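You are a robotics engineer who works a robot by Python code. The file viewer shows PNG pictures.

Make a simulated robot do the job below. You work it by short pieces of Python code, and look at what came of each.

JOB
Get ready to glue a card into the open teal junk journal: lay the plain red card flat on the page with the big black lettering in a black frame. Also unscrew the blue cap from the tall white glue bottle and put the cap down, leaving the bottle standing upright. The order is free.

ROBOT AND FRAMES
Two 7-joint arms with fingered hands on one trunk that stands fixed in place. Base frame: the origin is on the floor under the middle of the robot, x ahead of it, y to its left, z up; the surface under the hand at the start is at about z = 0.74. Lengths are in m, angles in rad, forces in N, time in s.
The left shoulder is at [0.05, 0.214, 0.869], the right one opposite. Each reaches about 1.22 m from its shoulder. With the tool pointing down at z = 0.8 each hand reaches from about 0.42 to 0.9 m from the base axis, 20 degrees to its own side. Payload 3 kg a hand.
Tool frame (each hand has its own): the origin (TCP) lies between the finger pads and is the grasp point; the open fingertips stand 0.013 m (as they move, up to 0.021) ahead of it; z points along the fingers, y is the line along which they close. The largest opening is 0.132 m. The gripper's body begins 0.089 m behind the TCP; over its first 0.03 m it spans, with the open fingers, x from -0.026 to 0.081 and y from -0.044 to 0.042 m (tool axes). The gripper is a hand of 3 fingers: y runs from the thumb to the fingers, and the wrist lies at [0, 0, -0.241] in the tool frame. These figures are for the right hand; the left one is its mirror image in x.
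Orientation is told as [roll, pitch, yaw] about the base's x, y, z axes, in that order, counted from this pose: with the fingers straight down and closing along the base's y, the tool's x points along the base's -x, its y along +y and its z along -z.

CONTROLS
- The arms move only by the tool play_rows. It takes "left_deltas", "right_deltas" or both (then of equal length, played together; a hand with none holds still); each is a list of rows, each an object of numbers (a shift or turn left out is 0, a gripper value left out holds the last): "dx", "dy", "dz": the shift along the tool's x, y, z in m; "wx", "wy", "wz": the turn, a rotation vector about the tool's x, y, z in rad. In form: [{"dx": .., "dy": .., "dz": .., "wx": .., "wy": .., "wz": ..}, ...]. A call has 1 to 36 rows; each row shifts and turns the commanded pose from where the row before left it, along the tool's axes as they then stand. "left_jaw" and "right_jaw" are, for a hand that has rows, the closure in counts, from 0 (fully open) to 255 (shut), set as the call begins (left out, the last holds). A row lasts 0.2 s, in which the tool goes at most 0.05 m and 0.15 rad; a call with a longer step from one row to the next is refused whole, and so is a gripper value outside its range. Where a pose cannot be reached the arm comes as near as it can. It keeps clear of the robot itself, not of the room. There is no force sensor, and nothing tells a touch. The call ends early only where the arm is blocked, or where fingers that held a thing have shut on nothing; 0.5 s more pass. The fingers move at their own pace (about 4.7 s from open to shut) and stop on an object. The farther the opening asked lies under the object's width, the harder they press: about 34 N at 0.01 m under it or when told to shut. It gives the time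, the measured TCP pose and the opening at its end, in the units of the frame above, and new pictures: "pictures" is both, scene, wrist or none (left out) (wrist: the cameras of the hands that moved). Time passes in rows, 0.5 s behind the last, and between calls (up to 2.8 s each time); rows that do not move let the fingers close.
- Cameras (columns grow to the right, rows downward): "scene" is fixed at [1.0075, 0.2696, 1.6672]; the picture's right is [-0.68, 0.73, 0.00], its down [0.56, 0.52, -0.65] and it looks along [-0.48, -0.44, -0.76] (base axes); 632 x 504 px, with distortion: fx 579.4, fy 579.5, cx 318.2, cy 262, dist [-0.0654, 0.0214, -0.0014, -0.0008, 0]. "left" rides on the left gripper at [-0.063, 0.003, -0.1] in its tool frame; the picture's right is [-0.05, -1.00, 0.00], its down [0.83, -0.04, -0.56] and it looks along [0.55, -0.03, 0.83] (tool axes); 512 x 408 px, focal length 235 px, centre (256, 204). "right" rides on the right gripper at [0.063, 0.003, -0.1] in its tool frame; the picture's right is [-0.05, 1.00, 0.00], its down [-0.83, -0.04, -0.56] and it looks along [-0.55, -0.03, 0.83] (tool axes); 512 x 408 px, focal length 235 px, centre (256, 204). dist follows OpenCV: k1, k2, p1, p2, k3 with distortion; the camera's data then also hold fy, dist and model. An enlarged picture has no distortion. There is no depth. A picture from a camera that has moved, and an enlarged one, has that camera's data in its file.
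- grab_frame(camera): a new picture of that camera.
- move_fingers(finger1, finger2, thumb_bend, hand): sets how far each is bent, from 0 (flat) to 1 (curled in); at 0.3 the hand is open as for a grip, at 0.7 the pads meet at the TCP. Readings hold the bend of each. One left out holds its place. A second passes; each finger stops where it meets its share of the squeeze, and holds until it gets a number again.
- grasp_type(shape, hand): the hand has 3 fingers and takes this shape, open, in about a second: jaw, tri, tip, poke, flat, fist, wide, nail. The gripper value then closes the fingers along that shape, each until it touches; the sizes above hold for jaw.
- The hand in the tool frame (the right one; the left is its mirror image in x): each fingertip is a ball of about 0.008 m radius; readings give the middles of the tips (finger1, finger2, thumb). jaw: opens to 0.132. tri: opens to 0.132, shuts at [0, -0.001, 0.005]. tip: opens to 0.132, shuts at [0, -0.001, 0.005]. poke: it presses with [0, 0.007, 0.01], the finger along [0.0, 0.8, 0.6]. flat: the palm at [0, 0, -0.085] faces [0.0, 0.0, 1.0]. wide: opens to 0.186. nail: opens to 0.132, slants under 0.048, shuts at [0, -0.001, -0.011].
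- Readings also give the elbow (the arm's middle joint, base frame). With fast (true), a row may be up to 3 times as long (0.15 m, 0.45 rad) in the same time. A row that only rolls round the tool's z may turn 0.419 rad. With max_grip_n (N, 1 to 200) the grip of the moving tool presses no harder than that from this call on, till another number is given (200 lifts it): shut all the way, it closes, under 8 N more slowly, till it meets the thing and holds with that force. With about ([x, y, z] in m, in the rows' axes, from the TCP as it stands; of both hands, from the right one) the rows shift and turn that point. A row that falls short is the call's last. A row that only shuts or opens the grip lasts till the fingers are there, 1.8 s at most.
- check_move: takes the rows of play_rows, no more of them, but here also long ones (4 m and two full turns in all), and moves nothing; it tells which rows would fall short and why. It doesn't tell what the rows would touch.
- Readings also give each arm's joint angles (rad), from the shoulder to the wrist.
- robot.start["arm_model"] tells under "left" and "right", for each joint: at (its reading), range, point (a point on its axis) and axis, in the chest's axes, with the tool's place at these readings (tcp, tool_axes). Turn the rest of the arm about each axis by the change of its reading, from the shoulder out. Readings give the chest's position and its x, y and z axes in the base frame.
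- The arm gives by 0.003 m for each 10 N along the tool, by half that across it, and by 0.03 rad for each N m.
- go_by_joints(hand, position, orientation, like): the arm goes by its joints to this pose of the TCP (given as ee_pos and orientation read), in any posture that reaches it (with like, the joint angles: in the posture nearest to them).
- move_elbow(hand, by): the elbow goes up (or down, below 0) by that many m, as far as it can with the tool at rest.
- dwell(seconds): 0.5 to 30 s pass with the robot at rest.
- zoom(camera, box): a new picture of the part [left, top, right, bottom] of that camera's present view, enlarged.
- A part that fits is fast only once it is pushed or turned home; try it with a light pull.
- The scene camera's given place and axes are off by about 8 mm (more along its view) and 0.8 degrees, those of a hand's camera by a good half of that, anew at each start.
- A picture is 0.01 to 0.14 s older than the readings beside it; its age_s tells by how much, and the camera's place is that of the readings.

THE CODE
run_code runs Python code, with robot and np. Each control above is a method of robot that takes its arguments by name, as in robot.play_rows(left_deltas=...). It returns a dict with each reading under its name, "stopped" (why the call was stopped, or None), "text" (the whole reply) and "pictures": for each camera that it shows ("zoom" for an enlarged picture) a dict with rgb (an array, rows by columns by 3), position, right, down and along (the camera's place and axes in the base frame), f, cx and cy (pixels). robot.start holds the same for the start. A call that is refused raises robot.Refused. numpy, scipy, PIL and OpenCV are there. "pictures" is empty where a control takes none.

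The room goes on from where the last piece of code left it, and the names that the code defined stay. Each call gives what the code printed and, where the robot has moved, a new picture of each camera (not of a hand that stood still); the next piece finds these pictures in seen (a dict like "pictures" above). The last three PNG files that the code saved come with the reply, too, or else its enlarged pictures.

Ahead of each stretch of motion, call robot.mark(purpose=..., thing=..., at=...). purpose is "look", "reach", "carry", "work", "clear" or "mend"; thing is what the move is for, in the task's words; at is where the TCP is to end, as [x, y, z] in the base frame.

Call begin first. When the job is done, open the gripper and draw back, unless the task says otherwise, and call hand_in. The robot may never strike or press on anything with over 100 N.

Request:
begin()

```text
The code runs in /workdir/runs/start0.
time_s: 0.0
left_ee_pos: [0.5275, 0.0764, 1.1037]
left_orientation: [0.0, -0.001, -0.246]
left_gripper_width: 0.1321
left_shape: jaw
left_bend: [0.3, 0.3, 0.3]
left_fingertips: [[-0.0117, 0.0733, 0.005], [0.0125, 0.0746, 0.0043], [0.0005, -0.0756, 0.0037]]
left_joint angles: [-0.311, 0.087, 0.023, 0.335, -0.044, 0.515, 1.625]
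left_elbow: [0.2953, 0.1509, 1.4544]
right_ee_pos: [0.5374, -0.3292, 1.1079]
right_orientation: [0.0, 0.0, -0.245]
right_gripper_width: 0.1319
right_shape: jaw
right_bend: [0.3, 0.3, 0.3]
right_fingertips: [[0.0118, 0.0739, 0.0048], [-0.0116, 0.0739, 0.0051], [-0.0002, -0.0751, 0.0043]]
right_joint angles: [0.175, 0.091, 0.042, 0.328, -0.082, 0.52, -1.522]
right_elbow: [0.2974, -0.2796, 1.4545]
chest position: [0.0003, 0.0008, 0.953]
chest axes: [[1.0, 0.0, 0.0], [0.0, 1.0, 0.0], [0.0, 0.0, 1.0]]
at 0 s; pictures: scene, right, left
```

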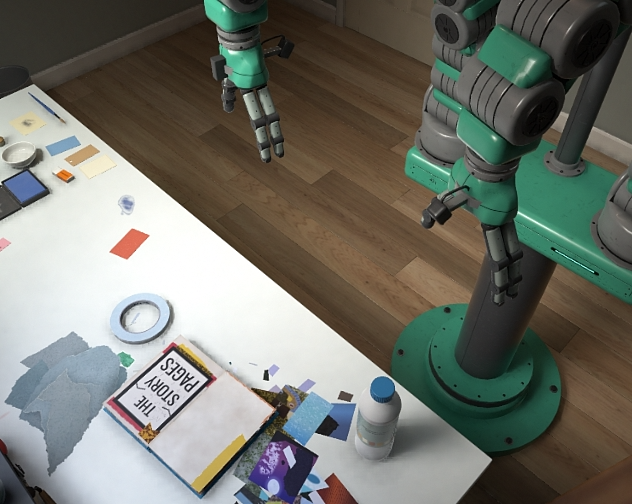

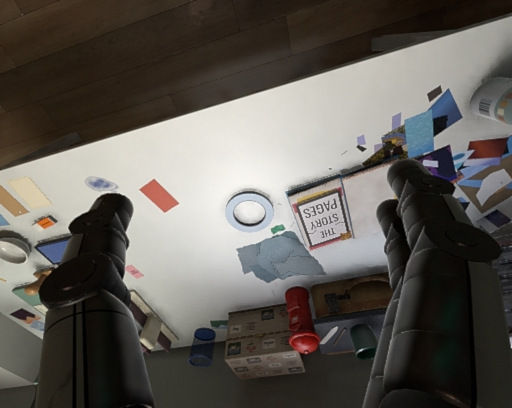

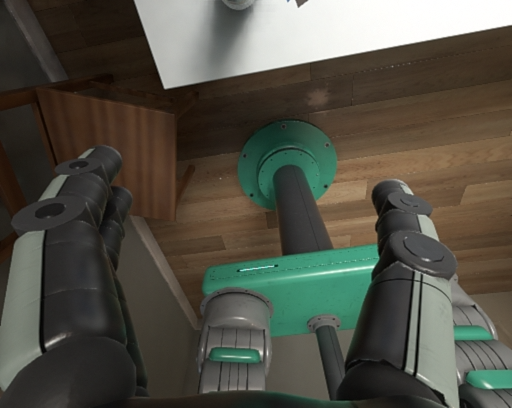

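```python
import json
print({k:(v if k not in('pictures',) else list(v.keys())) for k,v in robot.start.items()})
for c,p in robot.start['pictures'].items():
    print(c,{k:v for k,v in p.items() if k!='rgb'})
from PIL import Image
def z(cam,box,name):
    r=robot.zoom(camera=cam,box=box)
    p=r['pictures']['zoom']
    Image.fromarray(p['rgb']).save(name)
    print(name,p['rgb'].shape,{k:v for k,v in p.items() if k!='rgb'})
    return p
zc=z('scene',[80,200,180,280],'card.png')
zj=z('scene',[90,320,290,504],'journal.png')
zb=z('scene',[320,360,440,480],'bottle.png')
```

```text
{'stopped': None, 'text': 'time_s: 0.0\nleft_ee_pos: [0.5275, 0.0764, 1.1037]\nleft_orientation: [0.0, -0.001, -0.246]\nleft_gripper_width: 0.1321\nleft_shape: jaw\nleft_bend: [0.3, 0.3, 0.3]\nleft_fingertips: [[-0.0117, 0.0733, 0.005], [0.0125, 0.0746, 0.0043], [0.0005, -0.0756, 0.0037]]\nleft_joint angles: [-0.311, 0.087, 0.023, 0.335, -0.044, 0.515, 1.625]\nleft_elbow: [0.2953, 0.1509, 1.4544]\nright_ee_pos: [0.5374, -0.3292, 1.1079]\nright_orientation: [0.0, 0.0, -0.245]\nright_gripper_width: 0.1319\nright_shape: jaw\nright_bend: [0.3, 0.3, 0.3]\nright_fingertips: [[0.0118, 0.0739, 0.0048], [-0.0116, 0.0739, 0.0051], [-0.0002, -0.0751, 0.0043]]\nright_joint angles: [0.175, 0.091, 0.042, 0.328, -0.082, 0.52, -1.522]\nright_elbow: [0.2974, -0.2796, 1.4545]\nchest position: [0.0003, 0.0008, 0.953]\nchest axes: [[1.0, 0.0, 0.0], [0.0, 1.0, 0.0], [0.0, 0.0, 1.0]]', 'time_s': 0.0, 'left_ee_pos': [0.5275, 0.0764, 1.1037], 'left_orientation': [0.0, -0.001, -0.246], 'left_gripper_width': 0.1321, 'left_shape': 'jaw', 'left_bend': [0.3, 0.3, 0.3], 'left_fingertips': [[-0.0117, 0.0733, 0.005], [0.0125, 0.0746, 0.0043], [0.0005, -0.0756, 0.0037]], 'left_joint angles': [-0.311, 0.087, 0.023, 0.335, -0.044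, 0.515, 1.625], 'left_elbow': [0.2953, 0.1509, 1.4544], 'right_ee_pos': [0.5374, -0.3292, 1.1079], 'right_orientation': [0.0, 0.0, -0.245], 'right_gripper_width': 0.1319, 'right_shape': 'jaw', 'right_bend': [0.3, 0.3, 0.3], 'right_fingertips': [[0.0118, 0.0739, 0.0048], [-0.0116, 0.0739, 0.0051], [-0.0002, -0.0751, 0.0043]], 'right_joint angles': [0.175, 0.091, 0.042, 0.328, -0.082, 0.52, -1.522], 'right_elbow': [0.2974, -0.2796, 1.4545], 'chest position': [0.0003, 0.0008, 0.953], 'chest axes': [[1.0, 0.0, 0.0], [0.0, 1.0, 0.0], [0.0, 0.0, 1.0]], 'pictures': ['scene', 'right', 'left'], 'arm_model': {'left': {'at': [-0.31015, 0.08692, 0.02234, 0.33423, -0.04311, 0.51452, 1.62525], 'range': [[-2.46091, 2.46091], [-0.41888, 0.64577], [-0.62832, 0.62832], [-0.29671, 0.64577], [-2.86234, 2.86234], [-0.68068, 0.68068], [-3.00197, 3.00197]], 'point': [[0.05, 0.2137, -0.085], [0.0687, 0.2077, 0.1501], [0.1064, 0.1974, 0.2965], [0.2954, 0.1485, 0.5004], [0.3677, 0.1261, 0.4983], [0.5278, 0.0766, 0.3915], [0.5278, 0.0766, 0.3315]], 'axis': [[0.0, 0.0, 1.0], [0.9157, 2.8568, 0.0], [-1.8402, 0.5899, 0.5156], [1.1758, 3.8194, -0.1731], [-0.955, 0.2952, 0.0273], [0.8861, 2.8662, -0.0004], [0.0004, 0.0, 1.0]], 'slides': [False, False, False, False, False, False, False], 'tcp': [0.5277, 0.0766, 0.1502], 'tool_axes': [[-0.97, 0.2429, 0.0004], [0.2429, 0.97, -0.0001], [-0.0004, 0.0, -1.0]]}, 'right': {'at': [0.17418, 0.09006, 0.04224, 0.32725, -0.08133, 0.52063, -1.5214], 'range': [[-2.46091, 2.46091], [-0.41888, 0.64577], [-0.62832, 0.62832], [-0.29671, 0.64577], [-2.86234, 2.86234], [-0.68068, 0.68068], [-3.00197, 3.00197]], 'point': [[0.05, -0.2138, -0.085], [0.0701, -0.2173, 0.15], [0.1093, -0.2274, 0.296], [0.2977, -0.2819, 0.5001], [0.372, -0.2967, 0.4994], [0.5373, -0.3295, 0.3948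], [0.5373, -0.3295, 0.3348]], 'axis': [[0.0, 0.0, -1.0], [0.5198, 2.9546, 0.0], [1.8984, -0.334, -0.5335], [0.7791, 3.9099, 0.3247], [0.9808, -0.1947, -0.0093], [0.5841, 2.9426, -0.0001], [-0.0003, 0.0, -1.0]], 'slides': [False, False, False, False, False, False, False], 'tcp': [0.5372, -0.3295, 0.1534], 'tool_axes': [[-0.9701, 0.2429, 0.0003], [0.2429, 0.9701, -0.0001], [-0.0003, 0.0, -1.0]]}}}
scene {'position': array([1.0075, 0.2696, 1.6672]), 'right': array([-0.682 ,  0.7314,  0.    ]), 'down': array([ 0.5556,  0.518 , -0.6503]), 'along': array([-0.4757, -0.4435, -0.7596]), 'f': 579.4, 'cx': 318.2, 'cy': 262.0, 'fy': 579.5, 'dist': array([-0.0654,  0.0214, -0.0014, -0.0008,  0.    ]), 'model': 'radial', 'age_s': 0.055}
right {'position': array([ 0.4764, -0.3104,  1.2087]), 'right': array([ 2.932e-01,  9.560e-01, -6.000e-04]), 'down': array([ 0.7953, -0.2436,  0.5552]), 'along': array([ 0.5306, -0.1633, -0.8318]), 'f': 235.0, 'cx': 256.0, 'cy': 204.0, 'age_s': 0.024}
left {'position': array([0.5903, 0.065 , 1.2036]), 'right': array([-1.919e-01, -9.815e-01, -4.000e-04]), 'down': array([-0.8158,  0.1593,  0.556 ]), 'along': array([-0.5456,  0.1071, -0.8312]), 'f': 235.0, 'cx': 256.0, 'cy': 204.0, 'age_s': 0.039}
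card.png (504, 632, 3) {'position': array([1.0075, 0.2696, 1.6672]), 'right': array([-0.682 ,  0.7314,  0.    ]), 'down': array([ 0.5556,  0.518 , -0.6503]), 'along': array([-0.4757, -0.4435, -0.7596]), 'f': 3591.0, 'cx': 1491.2, 'cy': 388.8, 'age_s': 0.055}
journal.png (504, 632, 3) {'position': array([1.0075, 0.2696, 1.6672]), 'right': array([-0.682 ,  0.7314,  0.    ]), 'down': array([ 0.5556,  0.518 , -0.6503]), 'along': array([-0.4757, -0.4435, -0.7596]), 'f': 1544.4, 'cx': 663.7, 'cy': -155.0, 'age_s': 0.055}
bottle.png (504, 632, 3) {'position': array([1.0075, 0.2696, 1.6672]), 'right': array([-0.682 ,  0.7314,  0.    ]), 'down': array([ 0.5556,  0.518 , -0.6503]), 'along': array([-0.4757, -0.4435, -0.7596]), 'f': 2379.7, 'cx': 58.6, 'cy': -403.4, 'age_s': 0.055}
at 0 s; pictures: card.png, journal.png, bottle.png
```

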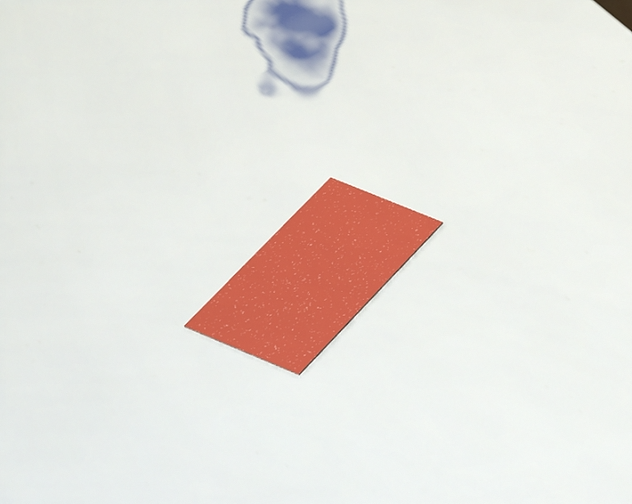

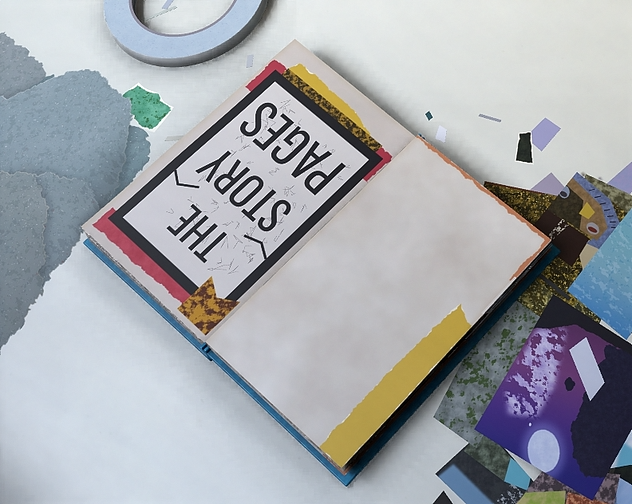

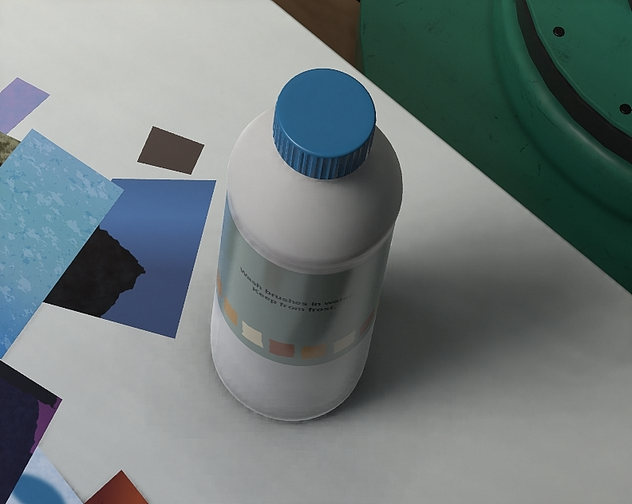

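```python
import cv2
def ray(p,u,v):
    if 'dist' in p and p.get('dist') is not None:
        K=np.array([[p['f'],0,p['cx']],[0,p.get('fy',p['f']),p['cy']],[0,0,1]])
        x,y=cv2.undistortPoints(np.array([[[u,v]]],float),K,np.array(p['dist'],float))[0,0]
    else:
        x=(u-p['cx'])/p['f']; y=(v-p['cy'])/p['f']
    d=x*np.array(p['right'])+y*np.array(p['down'])+np.array(p['along'])
    return np.array(p['position'],float),d/np.linalg.norm(d)
def onz(p,u,v,zz=0.74):
    o,d=ray(p,u,v); return o+d*(zz-o[2])/d[2]
def proj(p,X):
    d=np.array(X)-np.array(p['position'])
    x=d@p['right']/(d@p['along']); y=d@p['down']/(d@p['along'])
    if p.get('dist') is not None:
        k1,k2,p1,p2,k3=p['dist']; r2=x*x+y*y
        x,y=(x*(1+k1*r2+k2*r2*r2)+2*p1*x*y+p2*(r2+2*x*x), y*(1+k1*r2+k2*r2*r2)+p1*(r2+2*y*y)+2*p2*x*y)
    return np.array([p['cx']+p['f']*x,p['cy']+p['f']*y])
def tri(rs):
    A=np.zeros((3,3));b=np.zeros(3)
    for o,d in rs:
        M=np.eye(3)-np.outer(d,d);A+=M;b+=M@o
    X=np.linalg.solve(A,b)
    return X,[np.linalg.norm(np.cross(X-o,d)) for o,d in rs]
np.set_printoptions(precision=4,suppress=True)
cc=[onz(zc,*uv) for uv in [(331,178),(443,223),(300,374),(184,326)]]
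print(np.array(cc),[np.linalg.norm(cc[i]-cc[(i+1)%4]) for i in range(4)])
S=robot.start['pictures']['scene'];Rr=robot.start['pictures']['right'];L=robot.start['pictures']['left']
print('edge',[onz(S,*uv) for uv in [(33,84),(491,459),(250,262),(450,503)]])
print('edge R',[onz(Rr,*uv) for uv in [(0,169),(511,17),(256,93)]])
print('edge L',[onz(L,*uv) for uv in [(164,88),(511,26),(135,0)]])
zrc=z('right',[120,160,200,224],'rcard.png')
zrj=z('right',[270,150,400,260],'rjournal.png')
zrb=z('right',[412,60,512,140],'rbottle.png')
```

```text
[[ 0.6374 -0.6432  0.74  ]
 [ 0.6233 -0.5958  0.74  ]
 [ 0.6991 -0.5735  0.74  ]
 [ 0.7136 -0.6211  0.74  ]] [np.float64(0.049473068306101084), np.float64(0.07896904771223842), np.float64(0.049813786139766385), np.float64(0.07935411328735281)]
edge [array([ 0.4952, -1.3501,  0.74  ]), array([0.5455, 0.2288, 0.74  ]), array([ 0.5249, -0.3769,  0.74  ]), array([0.6503, 0.22  , 0.74  ])]
edge R [array([ 0.524 , -0.9097,  0.74  ]), array([0.5558, 0.0824, 0.74  ]), array([ 0.5428, -0.3311,  0.74  ])]
edge L [array([0.5619, 0.2381, 0.74  ]), array([ 0.54  , -0.3341,  0.74  ]), array([0.6825, 0.2323, 0.74  ])]
rcard.png (408, 512, 3) {'position': array([ 0.4764, -0.3104,  1.2087]), 'right': array([ 0.2932,  0.956 , -0.0006]), 'down': array([ 0.7953, -0.2436,  0.5552]), 'along': array([ 0.5306, -0.1633, -0.8318]), 'f': 1497.8, 'cx': 868.0, 'cy': 280.5, 'age_s': 0.024}
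rjournal.png (408, 512, 3) {'position': array([ 0.4764, -0.3104,  1.2087]), 'right': array([ 0.2932,  0.956 , -0.0006]), 'down': array([ 0.7953, -0.2436,  0.5552]), 'along': array([ 0.5306, -0.1633, -0.8318]), 'f': 871.5, 'cx': -37.0, 'cy': 200.3, 'age_s': 0.024}
rbottle.png (408, 512, 3) {'position': array([ 0.4764, -0.3104,  1.2087]), 'right': array([ 0.2932,  0.956 , -0.0006]), 'down': array([ 0.7953, -0.2436,  0.5552]), 'along': array([ 0.5306, -0.1633, -0.8318]), 'f': 1198.3, 'cx': -793.6, 'cy': 734.4, 'age_s': 0.024}
at 0 s; pictures: rcard.png, rjournal.png, rbottle.png
```

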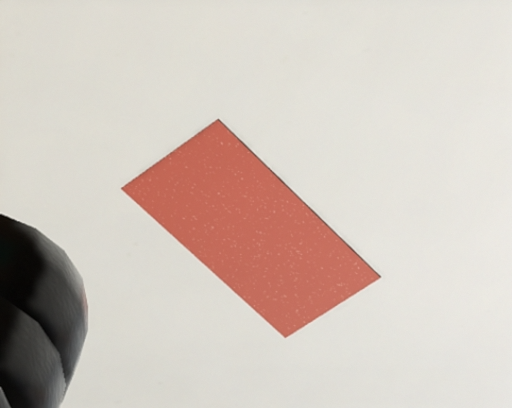

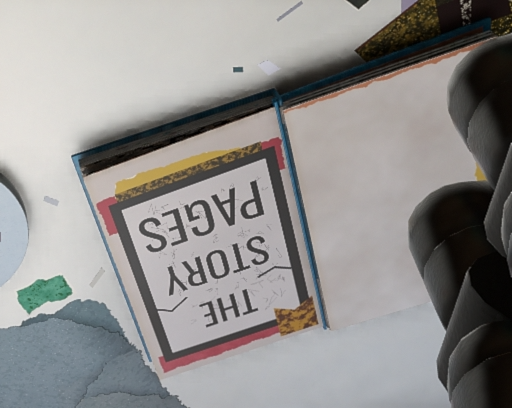

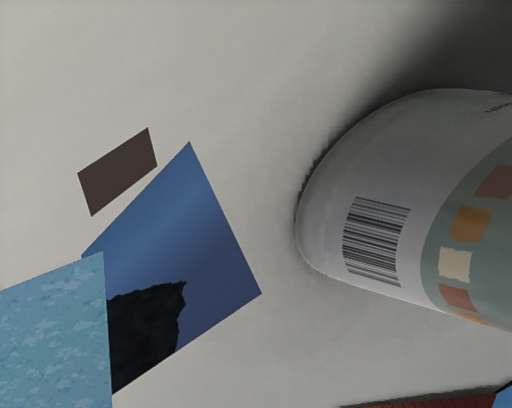

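```python
zh1=z('scene',[170,0,380,170],'rhand.png')
zh2=z('scene',[390,140,610,315],'lhand.png')
zl=z('left',[140,0,340,130],'lcorner.png')
```

```text
rhand.png (504, 632, 3) {'position': array([1.0075, 0.2696, 1.6672]), 'right': array([-0.682 ,  0.7314,  0.    ]), 'down': array([ 0.5556,  0.518 , -0.6503]), 'along': array([-0.4757, -0.4435, -0.7596]), 'f': 1684.0, 'cx': 443.3, 'cy': 771.9, 'age_s': 0.055}
lhand.png (504, 632, 3) {'position': array([1.0075, 0.2696, 1.6672]), 'right': array([-0.682 ,  0.7314,  0.    ]), 'down': array([ 0.5556,  0.518 , -0.6503]), 'along': array([-0.4757, -0.4435, -0.7596]), 'f': 1623.6, 'cx': -201.6, 'cy': 349.9, 'age_s': 0.055}
lcorner.png (408, 512, 3) {'position': array([0.5903, 0.065 , 1.2036]), 'right': array([-0.1919, -0.9815, -0.0004]), 'down': array([-0.8158,  0.1593,  0.556 ]), 'along': array([-0.5456,  0.1071, -0.8312]), 'f': 601.5, 'cx': 297.0, 'cy': 522.2, 'age_s': 0.039}
at 0 s; pictures: rhand.png, lhand.png, lcorner.png
```

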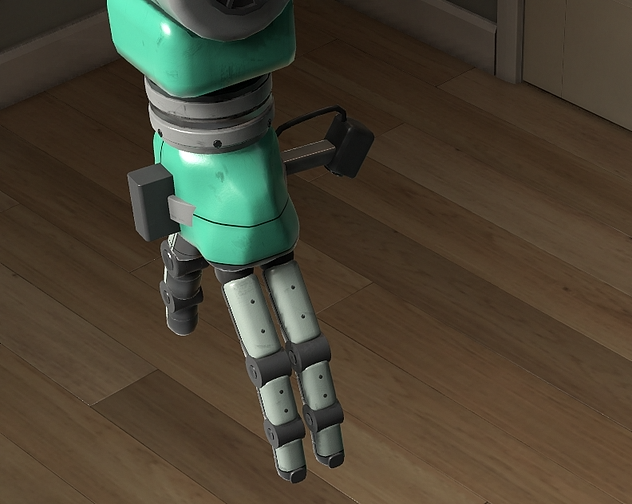

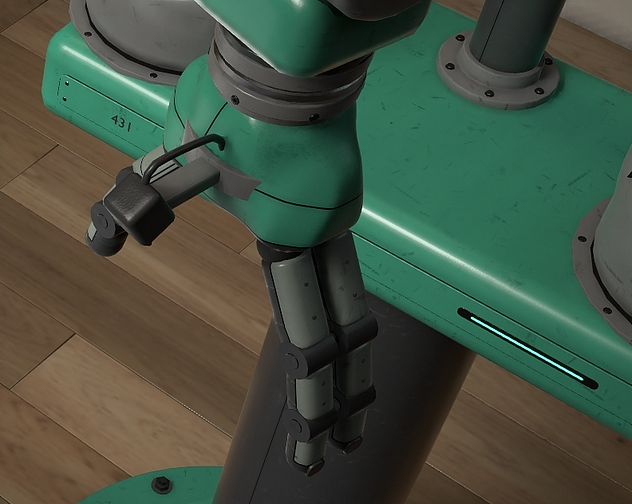

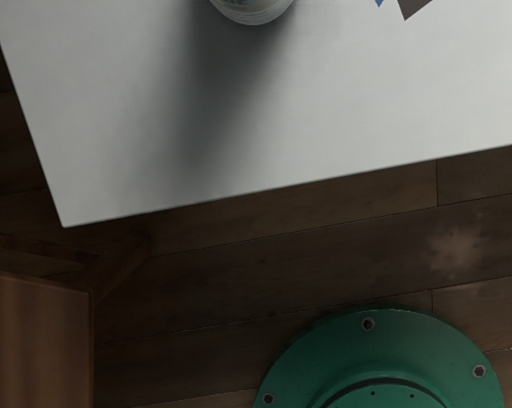

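```python
from scipy.spatial.transform import Rotation as Rot
R0=np.array([[-1,0,0],[0,1,0],[0,0,-1.]])
def rpy2R(o): return Rot.from_euler('xyz',o).as_matrix()@R0
def R2rpy(R): return Rot.from_matrix(R@R0.T).as_euler('xyz')
st=robot.start
def tips(st,h):
    R=rpy2R(st[h+'_orientation']);p=np.array(st[h+'_ee_pos'])
    return np.array([p+R@np.array(t) for t in st[h+'_fingertips']])
from PIL import ImageDraw
def draw(p,pts,name,rad=None,lines=None,scale=1):
    im=Image.fromarray(p['rgb']); 
    if scale!=1: im=im.resize((im.width*scale,im.height*scale),Image.BICUBIC)
    d=ImageDraw.Draw(im)
    for X in pts:
        u,v=(proj(p,X)+0.5)*scale-0.5
        r=3 if rad is None else scale*rad*p['f']/((np.array(X)-p['position'])@p['along'])
        d.ellipse([u-r,v-r,u+r,v+r],outline=(255,0,255))
    for ln in (lines or []):
        d.line([tuple((proj(p,X)+0.5)*scale-0.5) for X in ln],fill=(0,255,0))
    im.save(name)
def zq(cam,box):
    return robot.zoom(camera=cam,box=[float(b) for b in box])['pictures']['zoom']
zt1=zq('scene',[200,85,305,169]);draw(zt1,tips(st,'right'),'a.png',0.008)
zt2=zq('scene',[450,235,555,319]);draw(zt2,tips(st,'left'),'b.png',0.008)
zt3=zq('scene',[420,410,525,494]);draw(zt3,[],'c.png')
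for q in (zt1,zt2):
    print([proj(q,X) for h in('left','right') for X in tips(st,h)])
```

```text
[array([1765.0313, 1322.5058]), array([1855.9322, 1273.2592]), array([1342.6764,  853.465 ]), array([445.7617, 423.5145]), array([366.1597, 456.4787]), array([140.081 , 150.4167])]
[array([270.9643, 426.471 ]), array([361.1717, 377.6   ]), array([-148.1682,  -38.9912]), array([-1038.2398,  -465.6615]), array([-1117.2345,  -432.9488]), array([-1341.5883,  -736.6756])]
at 0 s; pictures: a.png, b.png, c.png
```

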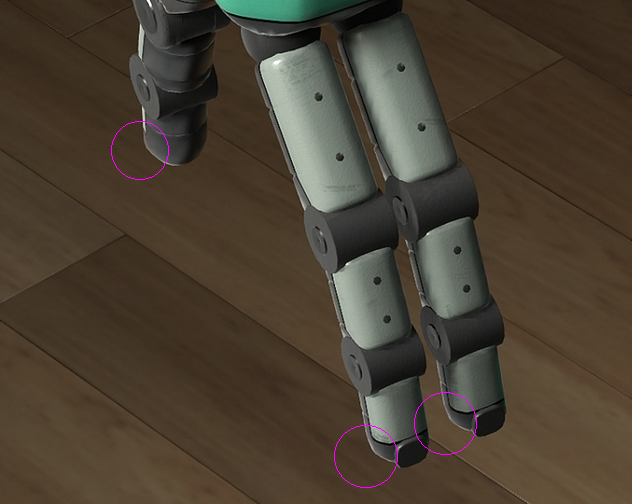

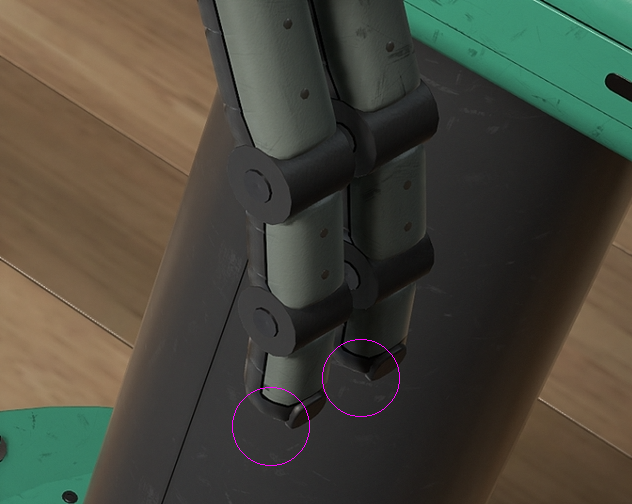

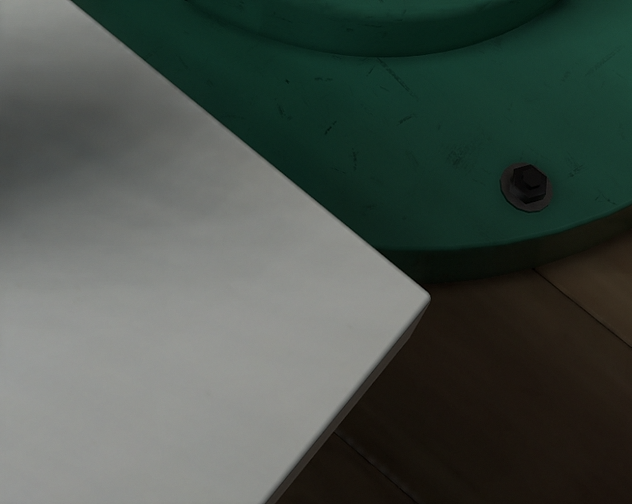

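```python
draw(Rr,tips(st,'right'),'a.png',0.008,scale=2)
draw(L,tips(st,'left'),'b.png',0.008,scale=2)
zt4=zq('scene',[385,295,570,460]);draw(zt4,[[0,0,0]],'c.png')
```

```text
at 0 s; pictures: a.png, b.png, c.png
```

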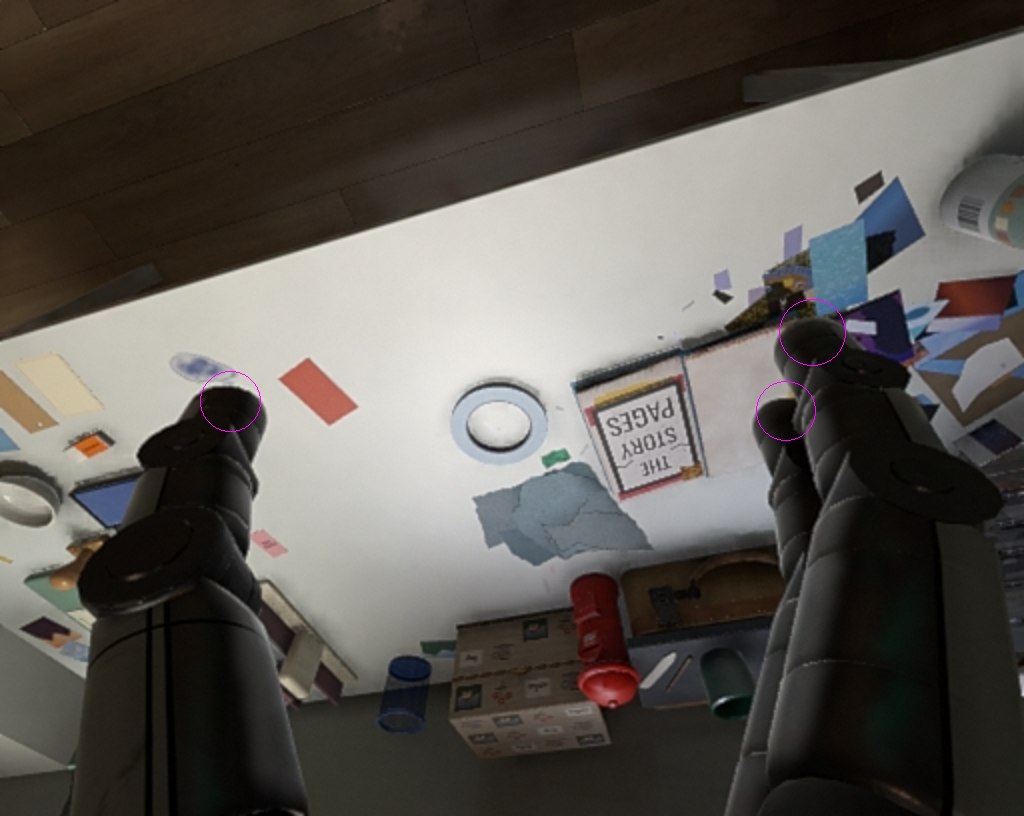

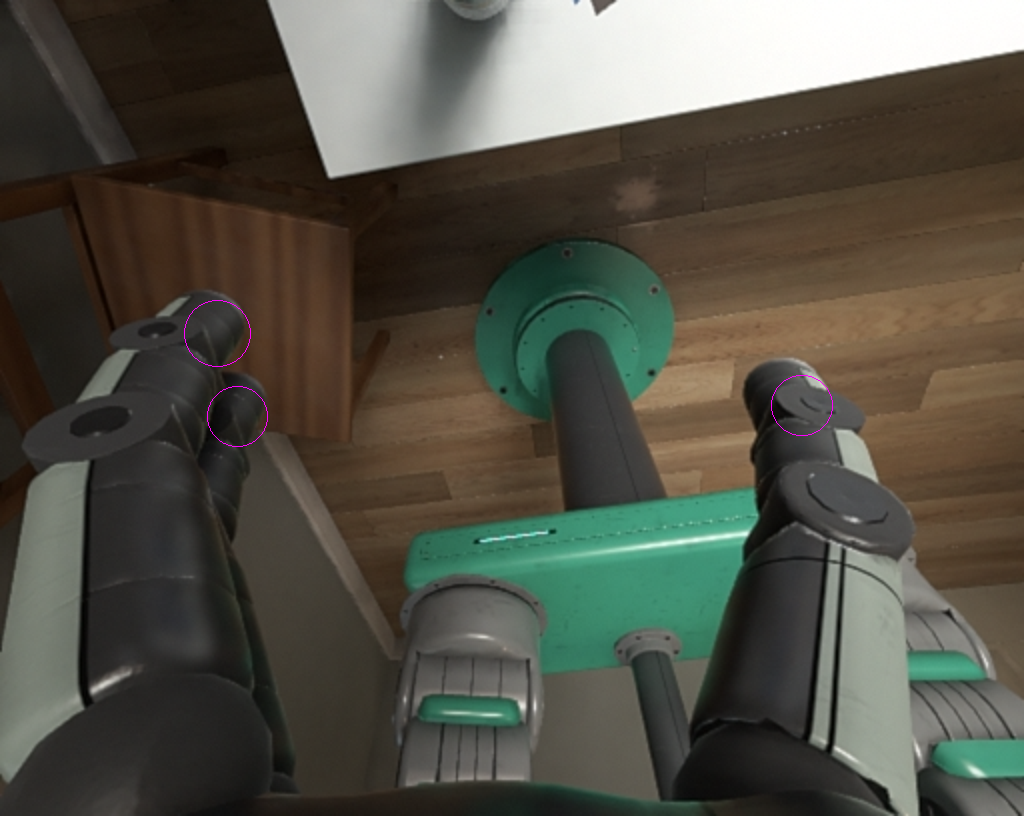

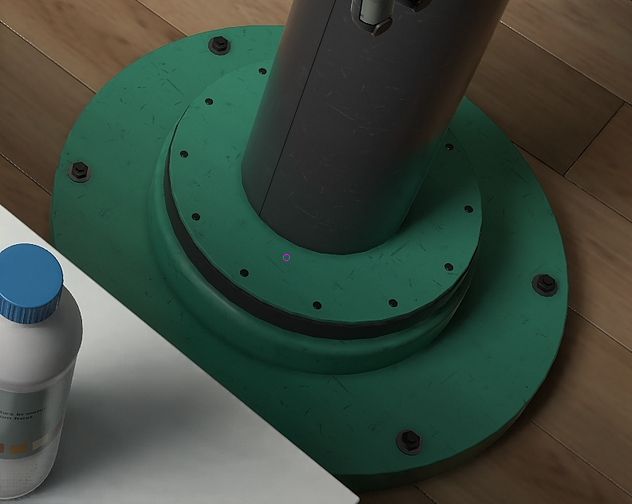

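```python
from scipy.optimize import least_squares
def corr(p,e):
    q=dict(p); M=np.array([p['right'],p['down'],p['along']],float).T
    U,_,Vt=np.linalg.svd(M);M=U@Vt
    M2=M@Rot.from_rotvec(e[3:]).as_matrix()
    q['position']=np.array(p['position'])+M@e[:3]
    q['right'],q['down'],q['along']=M2.T
    return q
OBS=[];KNOWN={};PLANE=set()
def ob(cam,p,name,uv,s=1.5): OBS.append((cam,p,name,np.array(uv,float),s))
for i,(a,b) in enumerate(zip([(331,178),(443,223),(300,374),(184,326)],[(121,188),(218.5,119),(381,276.5),(286,338)])):
    ob('scene',zc,f'c{i}',a);ob('right',zrc,f'c{i}',b);PLANE.add(f'c{i}')
for n,a,b in [('br0',(153,125),(77,173)),('br1',(205,145),(148,127)),('br2',(191,174),(157,166)),('br3',(137,161),(91,216)),('bl0',(216,180),(190,141)),('bl1',(175,338),(262,294)),('lb',(124,189),(103,251))]:
    ob('scene',zb,n,a);ob('right',zrb,n,b);PLANE.add(n)
ob('left',zl,'br1',(405,21));ob('left',zl,'bl0',(379,8))
ob('left',zl,'corner',(63,227));ob('scene',zt3,'corner',(432,295),3);PLANE.add('corner')
for n,a,b in [('f0',(275,69),(108,206)),('f1',(384,159),(274,145)),('f3',(110,217),(167,360))]:
    ob('scene',zj,n,a);ob('right',zrj,n,b)
ob('scene',zj,'sq',(429,116));ob('right',zrj,'sq',(238,69.5));PLANE.add('sq')
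tr=tips(st,'right');tl=tips(st,'left')
for i in range(3): KNOWN[f'tr{i}']=tr[i];KNOWN[f'tl{i}']=tl[i]
ob('scene',zt1,'tr0',(475,402),5);ob('scene',zt1,'tr1',(397,433),5);ob('scene',zt1,'tr2',(175,137),5)
ob('scene',zt2,'tl0',(284,385),6);ob('scene',zt2,'tl1',(369,338),6)
ob('right',Rr,'tr2',(231/2,418/2),3);ob('right',Rr,'tr0',(810/2,350/2),3);ob('right',Rr,'tr1',(784/2,427/2),3)
ob('left',L,'tl0',(209/2,323/2),3);ob('left',L,'tl1',(234/2,400/2),3);ob('left',L,'tl2',(777/2,389/2),3)
for k,uv in [(1,(409,441)),(2,(545,285)),(-1,(80,171)),(-2,(219,45))]: ob('scene',zt4,f'bolt{k}',uv,2)
for k,uv in [(0,(368,324)),(-1,(478,371)),(1,(268,399))]: ob('left',zl,f'bolt{k}',uv,1)
for k,uv in [(-2,(651,372)),(2,(502,391))]: ob('left',L,f'bolt{k}',(np.array(uv)+.5)/2-.5,0.7)
CAMS=['scene','right','left']
E={c:np.zeros(6) for c in CAMS};PTS={};ZT=0.74
def ba(verbose=True,zsig=0.005,z0=0.74):
    global E,PTS,ZT
    names=sorted({o[2] for o in OBS if o[2] not in KNOWN and not o[2].startswith('bolt')})
    x0=[np.concatenate([E[c] for c in CAMS]),[ZT,0.25,0.03,0]]
    for n in names:
        rs=[ray(o[1],*o[3]) for o in OBS if o[2]==n]
        o=[o for o in OBS if o[2]==n][0]
        x0.append(PTS[n] if n in PTS else onz(o[1],*o[3]) if (n in PLANE or len(rs)<2) else tri(rs)[0])
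    x0=np.concatenate(x0)
    def res(x,info=False):
        e={c:x[6*i:6*i+6] for i,c in enumerate(CAMS)};zt,br,bh,ba_=x[18:22]
        P={n:x[22+3*i:25+3*i] for i,n in enumerate(names)}
        r=[];inf=[]
        for c,p,n,uv,s in OBS:
            if n in KNOWN:X=KNOWN[n]
            elif n.startswith('bolt'):
                a=int(n[4:])*np.pi/3+ba_;X=np.array([br*np.cos(a),br*np.sin(a),bh])
            else:X=P[n]
            d=proj(corr(p,e[c]),X)-uv;r+=list(d/s);inf.append((c,n,d.round(1),s))
        for n in names:
            if n in PLANE:r.append((P[n][2]-zt)/0.0005)
        r+=list(e['scene']/np.array([.006,.006,.012,.01,.01,.01]))
        for c in('right','left'): r+=list(e[c]/np.array([.0035,.0035,.006,.006,.006,.006]))
        r+=[(zt-z0)/zsig,ba_/0.3]
        return (e,P,zt,inf) if info else np.array(r)
    s=least_squares(res,x0,x_scale=0.01,loss='soft_l1',f_scale=2)
    E,PTS,ZT,inf=res(s.x,True)
    sd=np.sqrt(np.diag(np.linalg.inv(s.jac.T@s.jac)))
    print('cost',s.cost,'zt',ZT,sd[18],s.x[19:22])
    for i,c in enumerate(CAMS):print(c,E[c],sd[6*i:6*i+6])
    if verbose:
        for i,n in enumerate(names):print(n,PTS[n],sd[22+3*i:25+3*i])
    print([(c,n,tuple(map(float,d))) for c,n,d,s_ in inf if np.abs(d).max()>1.5*s_])
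ba()
def C(cam,p): return corr(p,E[cam])
print('edge',[onz(C('scene',S),*uv,ZT) for uv in [(33,84),(491,459),(250,262),(450,503)]])
print('edge R',[onz(C('right',Rr),*uv,ZT) for uv in [(0,170),(511,17),(256,92)]])
print('edge L',[onz(C('left',L),*uv,ZT) for uv in [(164,88),(511,25),(135,0)]])
```

```text
cost 7.822099904766668 zt 0.7420178112055983 0.0017029385125255255 [ 0.244   0.0527 -0.0544]
scene [-0.0005  0.0095 -0.0113  0.0021 -0.0068 -0.0009] [0.0016 0.0028 0.002  0.0031 0.0017 0.0025]
right [ 0.0002 -0.0045  0.     -0.0017 -0.0004  0.0024] [0.001  0.0011 0.0009 0.0034 0.0033 0.0019]
left [ 0.0026  0.0034 -0.0042 -0.0027  0.0064  0.0003] [0.001  0.001  0.0012 0.0032 0.0016 0.0033]
bl0 [0.6328 0.0021 0.7421] [0.0014 0.0008 0.0017]
bl1 [0.6972 0.0353 0.742 ] [0.0015 0.001  0.0018]
br0 [ 0.6321 -0.0348  0.7421] [0.0014 0.0008 0.0017]
br1 [ 0.6238 -0.0124  0.742 ] [0.0014 0.0008 0.0017]
br2 [ 0.6382 -0.0078  0.742 ] [0.0014 0.0009 0.0017]
br3 [ 0.6492 -0.0285  0.742 ] [0.0014 0.0009 0.0017]
c0 [ 0.6528 -0.6444  0.742 ] [0.0016 0.0024 0.0018]
c1 [ 0.6386 -0.5965  0.742 ] [0.0016 0.0022 0.0018]
c2 [ 0.7147 -0.5734  0.742 ] [0.0016 0.0022 0.0018]
c3 [ 0.7294 -0.6214  0.7421] [0.0017 0.0024 0.0018]
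corner [0.5572 0.2338 0.742 ] [0.0016 0.001  0.0018]
f0 [ 0.7856 -0.3128  0.7652] [0.0016 0.0015 0.0021]
f1 [ 0.7772 -0.2092  0.757 ] [0.0015 0.0013 0.0021]
f3 [ 0.9262 -0.3008  0.7642] [0.0018 0.0018 0.0023]
lb [ 0.663  -0.0235  0.7422] [0.0014 0.0009 0.0017]
sq [ 0.7301 -0.2205  0.7419] [0.0016 0.0013 0.0018]
[]
edge [array([ 0.5119, -1.3605,  0.742 ]), array([0.5583, 0.2316, 0.742 ]), array([ 0.5394, -0.3761,  0.742 ]), array([0.6631, 0.2233, 0.742 ])]
edge R [array([ 0.5214, -0.9043,  0.742 ]), array([0.5534, 0.0803, 0.742 ]), array([ 0.5379, -0.329 ,  0.742 ])]
edge L [array([0.5585, 0.2342, 0.742 ]), array([ 0.5394, -0.3433,  0.742 ]), array([0.6798, 0.2287, 0.742 ])]
at 0 s; pictures: none, as the robot has not moved
```

```python
zb2=zq('scene',[330,368,435,452]); zb3=zq('scene',[355,370,410,414])
zlb=zq('left',[195,0,280,68])
Image.fromarray(zb3['rgb']).save('a.png')
Image.fromarray(zlb['rgb']).save('b.png')
cb=C('scene',zb)
for h in (0.90,0.92,0.93,0.94,0.95,0.96): 
    print(h,onz(cb,325,113,h), np.linalg.norm(onz(cb,275,111,h)-onz(cb,376,116,h)))
print('base front',[onz(cb,*uv,ZT+0.003) for uv in [(215,375),(240,404),(290,421),(335,410),(360,385)]])
cr=C('right',zrb)
print('base right cam',[onz(cr,*uv,ZT+0.003) for uv in [(400,97),(350,128),(315,170),(296,220),(305,260)]])
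cl=C('left',zl)
print('base left cam',[onz(cl,*uv,ZT+0.003) for uv in [(212,3),(252,25),(292,3)]])
cj=C('scene',zj);crj=C('right',zrj)
print('page corners',tri([ray(cj,294,39),ray(crj,83,177)]),tri([ray(cj,81,227),ray(crj,161,379)]),tri([ray(cj,419,135),ray(crj,283,108)]),tri([ray(cj,206,343),ray(crj,325,328)]))
print('ring',onz(C('scene',S),141,316,0.76))
```

```text
0.9 [0.652  0.0605 0.9   ] 0.03617110059025232
0.92 [0.6615 0.0662 0.92  ] 0.03523110577466101
0.93 [0.6663 0.069  0.93  ] 0.03476110836686537
0.94 [0.671  0.0719 0.94  ] 0.03429111095906971
0.95 [0.6758 0.0747 0.95  ] 0.033821113551274005
0.96 [0.6806 0.0776 0.96  ] 0.033351116143478306
base front [array([0.6988, 0.0581, 0.745 ]), array([0.701, 0.073, 0.745]), array([0.6927, 0.0919, 0.745 ]), array([0.6771, 0.102 , 0.745 ]), array([0.6624, 0.1029, 0.745 ])]
base right cam [array([0.6382, 0.0668, 0.745 ]), array([0.6438, 0.0525, 0.745 ]), array([0.6549, 0.0435, 0.745 ]), array([0.6711, 0.0403, 0.745 ]), array([0.6872, 0.046 , 0.745 ])]
base left cam [array([0.6532, 0.0987, 0.745 ]), array([0.639, 0.078, 0.745]), array([0.6443, 0.0526, 0.745 ])]
page corners (array([ 0.7611, -0.323 ,  0.7646]), [np.float64(0.0004917625658639463), np.float64(0.0004917625658640643)]) (array([ 0.9428, -0.308 ,  0.7646]), [np.float64(0.0006630121508664463), np.float64(0.0006630121508664747)]) (array([ 0.7507, -0.203 ,  0.7621]), [np.float64(0.00020436472453816035), np.float64(0.00020436472453812393)]) (array([ 0.9336, -0.191 ,  0.758 ]), [np.float64(0.00048547480456142503), np.float64(0.0004854748045612512)])
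ring [ 0.7859 -0.4157  0.76  ]
at 0 s; pictures: a.png, b.png
```

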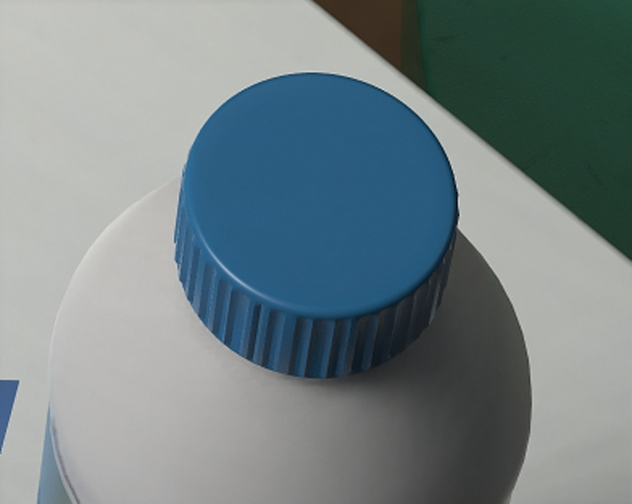

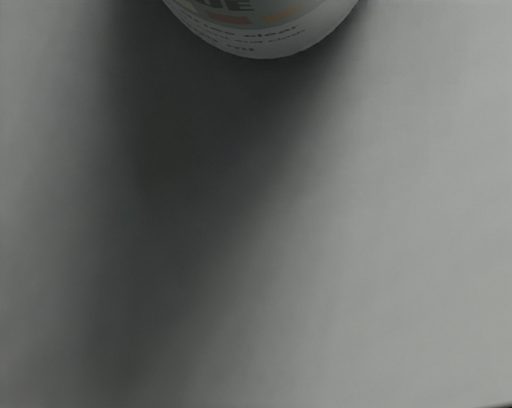

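```python
AM=robot.start['arm_model'];CH=np.array([0,0,0.954])
def fk(h,q,allp=False):
    m=AM[h];R=np.eye(3);t=np.zeros(3);P=[]
    for i in range(7):
        a=np.array(m['axis'][i]);p=np.array(m['point'][i])
        P.append(R@p+t+CH)
        Ri=Rot.from_rotvec(a*(q[i]-m['at'][i])).as_matrix()
        t=R@(p-Ri@p)+t;R=R@Ri
    pos=R@np.array(m['tcp'])+t+CH;Rt=R@np.array(m['tool_axes']).T
    return (pos,Rt,np.array(P)) if allp else (pos,Rt)
def ik(h,p,R,q0=None):
    m=AM[h];q0=np.array(m['at'] if q0 is None else q0);lo,hi=np.array(m['range']).T
    def r(q):
        a,b=fk(h,q);return np.r_[(a-p)*100,Rot.from_matrix(b@R.T).as_rotvec()*30,(q-q0)*0.05,q[2]*0.3]
    s=least_squares(r,np.clip(q0,lo+1e-4,hi-1e-4),bounds=(lo,hi));return s.x,np.linalg.norm(s.fun[:6])
def Rpitch(az,down,roll=0):
    # tool z heads along azimuth az, pitched down; tool y is up/forward
    zt=np.array([np.cos(az)*np.cos(down),np.sin(az)*np.cos(down),-np.sin(down)])
    xt=np.array([-np.sin(az),np.cos(az),0]);return np.array([xt,np.cross(zt,xt),zt]).T@Rot.from_rotvec([0,0,roll]).as_matrix()
CMD={h:(np.array(st[h+'_ee_pos']),rpy2R(st[h+'_orientation'])) for h in('left','right')}
def torows(start,poses):
    p,R=start;rows=[]
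    for q,Q in poses:
        d=R.T@(q-p);w=Rot.from_matrix(R.T@Q).as_rotvec()
        rows.append(dict(zip(['dx','dy','dz','wx','wy','wz'],map(float,np.r_[d,w]))));p,R=q,Q
    return rows
D=np.radians
plan=[([0.684,-0.609,0.80],Rpitch(D(17),D(90))),([0.684,-0.609,0.754],Rpitch(D(17),D(90))),([0.555,-0.62,0.754],Rpitch(D(2),D(90))),([0.50,-0.62,0.78],Rpitch(D(2),D(45))),([0.47,-0.62,0.742],Rpitch(D(2),D(0))),([0.515,-0.62,0.742],Rpitch(D(2),D(0))),([0.52,-0.6,0.85],Rpitch(D(2),D(10))),([0.825,-0.257,0.79],Rpitch(D(5),D(25)))]
plan=[(np.array(p),R) for p,R in plan]
q=None
for p,R in plan:
    q,e=ik('right',p,R,q);print(q,round(e,3),fk('right',q,True)[2][[3,5]].ravel())
print(robot.check_move(right_deltas=torows(CMD['right'],plan))['text'])
BOT=np.array([0.670,0.0718])
for az in(-30,-50,-70):
    R=rpy2R([0,-D(80),D(az)]);p=np.r_[BOT,0.825]
    q,e=ik('left',p,R);print(az,q,round(e,3),fk('left',q,True)[2][[3,5]].ravel())
    print(robot.check_move(left_deltas=torows(CMD['left'],[(p-0.1*R[:,2],R),(p,R)]))['text'])
ze=zq('right',[0,100,130,204]);Image.fromarray(np.clip(ze['rgb']*2.,0,255).astype('uint8')).save('a.png')
ze=zq('right',[340,0,512,136]);Image.fromarray(np.clip(ze['rgb']*2.,0,255).astype('uint8')).save('b.png')
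```

```text
[ 0.5401  0.4461  0.0087 -0.0192 -0.0041  0.6047 -0.8549] 3.177 [ 0.4247 -0.4472  1.0666  0.6495 -0.5875  1.0431]
[ 0.54    0.4676  0.0088 -0.0192 -0.003   0.5804 -0.8546] 3.612 [ 0.4219 -0.4455  1.0396  0.645  -0.5847  0.9991]
[ 0.6656  0.3721  0.0056  0.1813 -0.005   0.4334 -0.709 ] 0.0 [ 0.3919 -0.4897  1.1603  0.555  -0.62    0.9954]
[ 0.8962  0.3515  0.3499  0.4327  1.1192  0.1727 -2.6242] 0.003 [ 0.1619 -0.6161  1.1571  0.3294 -0.626   0.9507]
[ 0.8716  0.5093  0.4272  0.3658  1.3786  0.5216 -3.002 ] 0.004 [ 0.1232 -0.5981  0.9843  0.2288 -0.6285  0.742 ]
[ 0.8536  0.5117  0.356   0.3647  1.5386  0.5173 -3.002 ] 0.004 [ 0.165  -0.5984  0.9829  0.2738 -0.6285  0.742 ]
[ 0.7893  0.3843  0.5819  0.4415  1.1422  0.3455 -3.002 ] 0.005 [ 0.0987 -0.5927  1.0837  0.2824 -0.6084  0.8919]
[-0.4791  0.4056  0.6283  0.3291  2.1291  0.216  -3.002 ] 1.072 [ 0.4103 -0.2976  1.0581  0.6155 -0.2834  0.8895]
right hand would fall short: row 5, 6, 7, 8 (row 5: joint 3, 7 at its end (1 is at the shoulder); short by 0.013 m and 0.209 rad; another posture of the arm reaches the last pose)
right fingertips at the last pose, as now bent (base frame): [[0.859, -0.242, 0.854], [0.861, -0.266, 0.854], [0.797, -0.26, 0.719]]
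-30 [-0.1528  0.3946 -0.0032  0.4242 -0.3949 -0.385   1.6739] 0.0 [0.4853 0.1468 1.129  0.4642 0.1906 0.8669]
left hand would fall short: row 1, 2 (row 1: joint 4 at its end (1 is at the shoulder); short by 0.127 m and 0.646 rad; another posture of the arm reaches the last pose)
left fingertips at the last pose, as now bent (base frame): [[0.713, 0.133, 0.836], [0.709, 0.135, 0.812], [0.636, 0.005, 0.824]]
-50 [-0.0733  0.4013 -0.0125  0.3976 -0.8528 -0.3878  1.8401] 0.0 [0.4892 0.177  1.1206 0.5173 0.2538 0.8669]
every row is in reach
left fingertips at the last pose, as now bent (base frame): [[0.731, 0.114, 0.836], [0.728, 0.118, 0.812], [0.615, 0.021, 0.824]]
-70 [ 0.2609  0.4229  0.0724  0.3615  1.4345  0.4644 -1.1381] 0.001 [0.464  0.363  1.0925 0.5887 0.2951 0.867 ]
every row is in reach
left fingertips at the last pose, as now bent (base frame): [[0.742, 0.091, 0.836], [0.74, 0.095, 0.812], [0.601, 0.043, 0.824]]
at 0 s; pictures: scene, a.png, b.png
```

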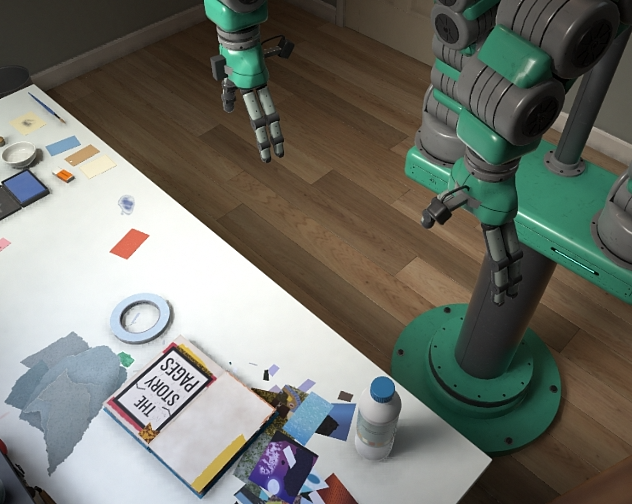

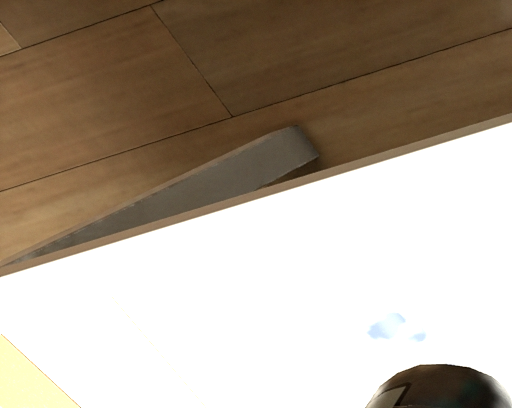

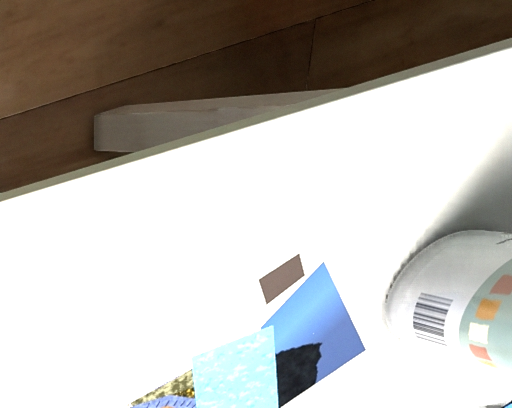

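```python
from scipy.interpolate import CubicSpline, PchipInterpolator
from scipy.spatial.transform import RotationSpline, Slerp
def path(start,wps,v=0.04,w=0.12,ramp=3,n=None,full=False):
    P=np.array([start[0]]+[np.array(p,float) for p,_ in wps]);Rs=Rot.from_matrix([start[1]]+[R for _,R in wps])
    seg=np.maximum(np.linalg.norm(np.diff(P,axis=0),axis=1)/v,(Rs[:-1].inv()*Rs[1:]).magnitude()/w)+1e-6
    t=np.r_[0,np.cumsum(seg)];fp=PchipInterpolator(t,P)
    Q=Rs.as_quat()
    for i in range(1,len(Q)):
        if Q[i]@Q[i-1]<0:Q[i]*=-1
    fq=PchipInterpolator(t,Q);fr=(lambda s:Rot.from_quat(fq(s))) if len(Q)>2 else Slerp(t,Rs)
    s=np.linspace(0,t[-1],800);pp=fp(s);rr=fr(s)
    c=np.r_[0,np.cumsum(np.maximum(np.linalg.norm(np.diff(pp,axis=0),axis=1)/v,(rr[:-1].inv()*rr[1:]).magnitude()/w)+1e-9)]
    def prof(n): 
        k=np.arange(n);return np.minimum(1,np.minimum((k+1)/(ramp+0.0),(n-k)/(ramp+0.0)))
    if n is None:
        n=1
        while prof(n).sum()<c[-1]:n+=1
    u=np.cumsum(prof(n));u=u/u[-1]*c[-1];ss=np.clip(np.interp(u,c,s),0,t[-1])
    return [(fp(x),fr(x).as_matrix()) for x in ss]
A=(np.array([0.556,-0.61,0.754]),Rpitch(D(2),D(90)))
qA,_=ik('right',*A)
for az in (2,-10,-20):
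    B=(np.array([0.48,-0.61,0.742]),Rpitch(D(az),0))
    qB,e=ik('right',*B,[1.0,.45,0,.4,-.8,-.45,-.5]);print(qA,qB,e)
    mids=[fk('right',qA+(qB-qA)*s) for s in(.2,.4,.6,.8)]
    print([m[0] for m in mids])
    pos=[[0.55,-0.61,0.775],[0.525,-0.61,0.78],[0.495,-0.61,0.77],[0.48,-0.61,0.752]]
    pl=[(np.array([0.6955,-0.6055,0.79]),Rpitch(D(17),D(90))),(np.array([0.6955,-0.6055,0.754]),Rpitch(D(17),D(90))),A]
    pl+=path(A,[(p,m[1]) for p,m in zip(pos,mids)]+[B])
    pl+=[(np.array([0.513,-0.61,0.742]),B[1]),(np.array([0.52,-0.59,0.83]),B[1]),(np.array([0.7,-0.35,0.85]),Rpitch(D(az+3),D(15))),(np.array([0.825,-0.257,0.79]),Rpitch(D(az+3),D(25)))]
    print(len(pl),robot.check_move(right_deltas=torows(CMD['right'],pl))['text'])
    print(ik('right',*pl[-1],qB))
```

```text
[ 0.6298  0.3675  0.0237  0.1915 -0.0223  0.4242 -0.7003] [ 0.9418  0.5046 -0.0066  0.3408 -0.9798 -0.4738  0.2193] 0.00010400667158929052
[array([ 0.5354, -0.7077,  0.7003]), array([ 0.5267, -0.7597,  0.6801]), array([ 0.5278, -0.7521,  0.6799]), array([ 0.5194, -0.6921,  0.698 ])]
26 right hand would fall short: row 13, 14, 15, 16, 17, 18, 19, 20, 21 (row 13: joint 4 at its end (1 is at the shoulder); short by 0.01 m and 0.122 rad; another posture of the arm reaches the last pose)
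right fingertips at the last pose, as now bent (base frame): [[0.859, -0.242, 0.854], [0.861, -0.266, 0.854], [0.797, -0.26, 0.719]]
(array([ 0.0507,  0.3975, -0.0101,  0.2792, -0.3606, -0.1065,  0.3001]), np.float64(0.0001469555813514814))
[ 0.6298  0.3675  0.0237  0.1915 -0.0223  0.4242 -0.7003] [ 0.8968  0.502  -0.0017  0.3648 -0.7266 -0.4794  0.1172] 6.686855954593806e-05
[array([ 0.5421, -0.6883,  0.6948]), array([ 0.5331, -0.7294,  0.6689]), array([ 0.5289, -0.7232,  0.6687]), array([ 0.5166, -0.6758,  0.6924])]
25 right hand would fall short: row 13, 14, 15, 16, 17, 18, 19, 20, 21, 22, 23, 24, 25 (row 13: joint 4 at its end (1 is at the shoulder); short by 0.01 m and 0.122 rad; another posture of the arm reaches the last pose)
right fingertips at the last pose, as now bent (base frame): [[0.862, -0.25, 0.854], [0.859, -0.274, 0.854], [0.797, -0.254, 0.719]]
(array([ 0.058 ,  0.3955,  0.0015,  0.2783,  0.1927, -0.099 , -0.1594]), np.float64(0.00032094145587533075))
[ 0.6298  0.3675  0.0237  0.1915 -0.0223  0.4242 -0.7003] [ 0.8505  0.5024  0.0024  0.3779 -0.5094 -0.4877  0.0596] 6.123818707118498e-05
[array([ 0.5502, -0.6725,  0.6913]), array([ 0.5434, -0.7051,  0.6622]), array([ 0.5355, -0.7005,  0.6626]), array([ 0.5183, -0.6633,  0.6898])]
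24 right hand would fall short: row 12, 13, 14, 15, 16, 17, 18, 19, 20, 21, 22, 23, 24 (row 12: joint 4 at its end (1 is at the shoulder); short by 0.004 m and 0.035 rad; another posture of the arm reaches the last pose)
right fingertips at the last pose, as now bent (base frame): [[0.862, -0.256, 0.854], [0.855, -0.279, 0.854], [0.798, -0.249, 0.72]]
(array([ 0.0535,  0.4027,  0.0082,  0.2797,  0.6056, -0.1242, -0.4802]), np.float64(0.0004071826969559377))
at 0 s; pictures: scene
```

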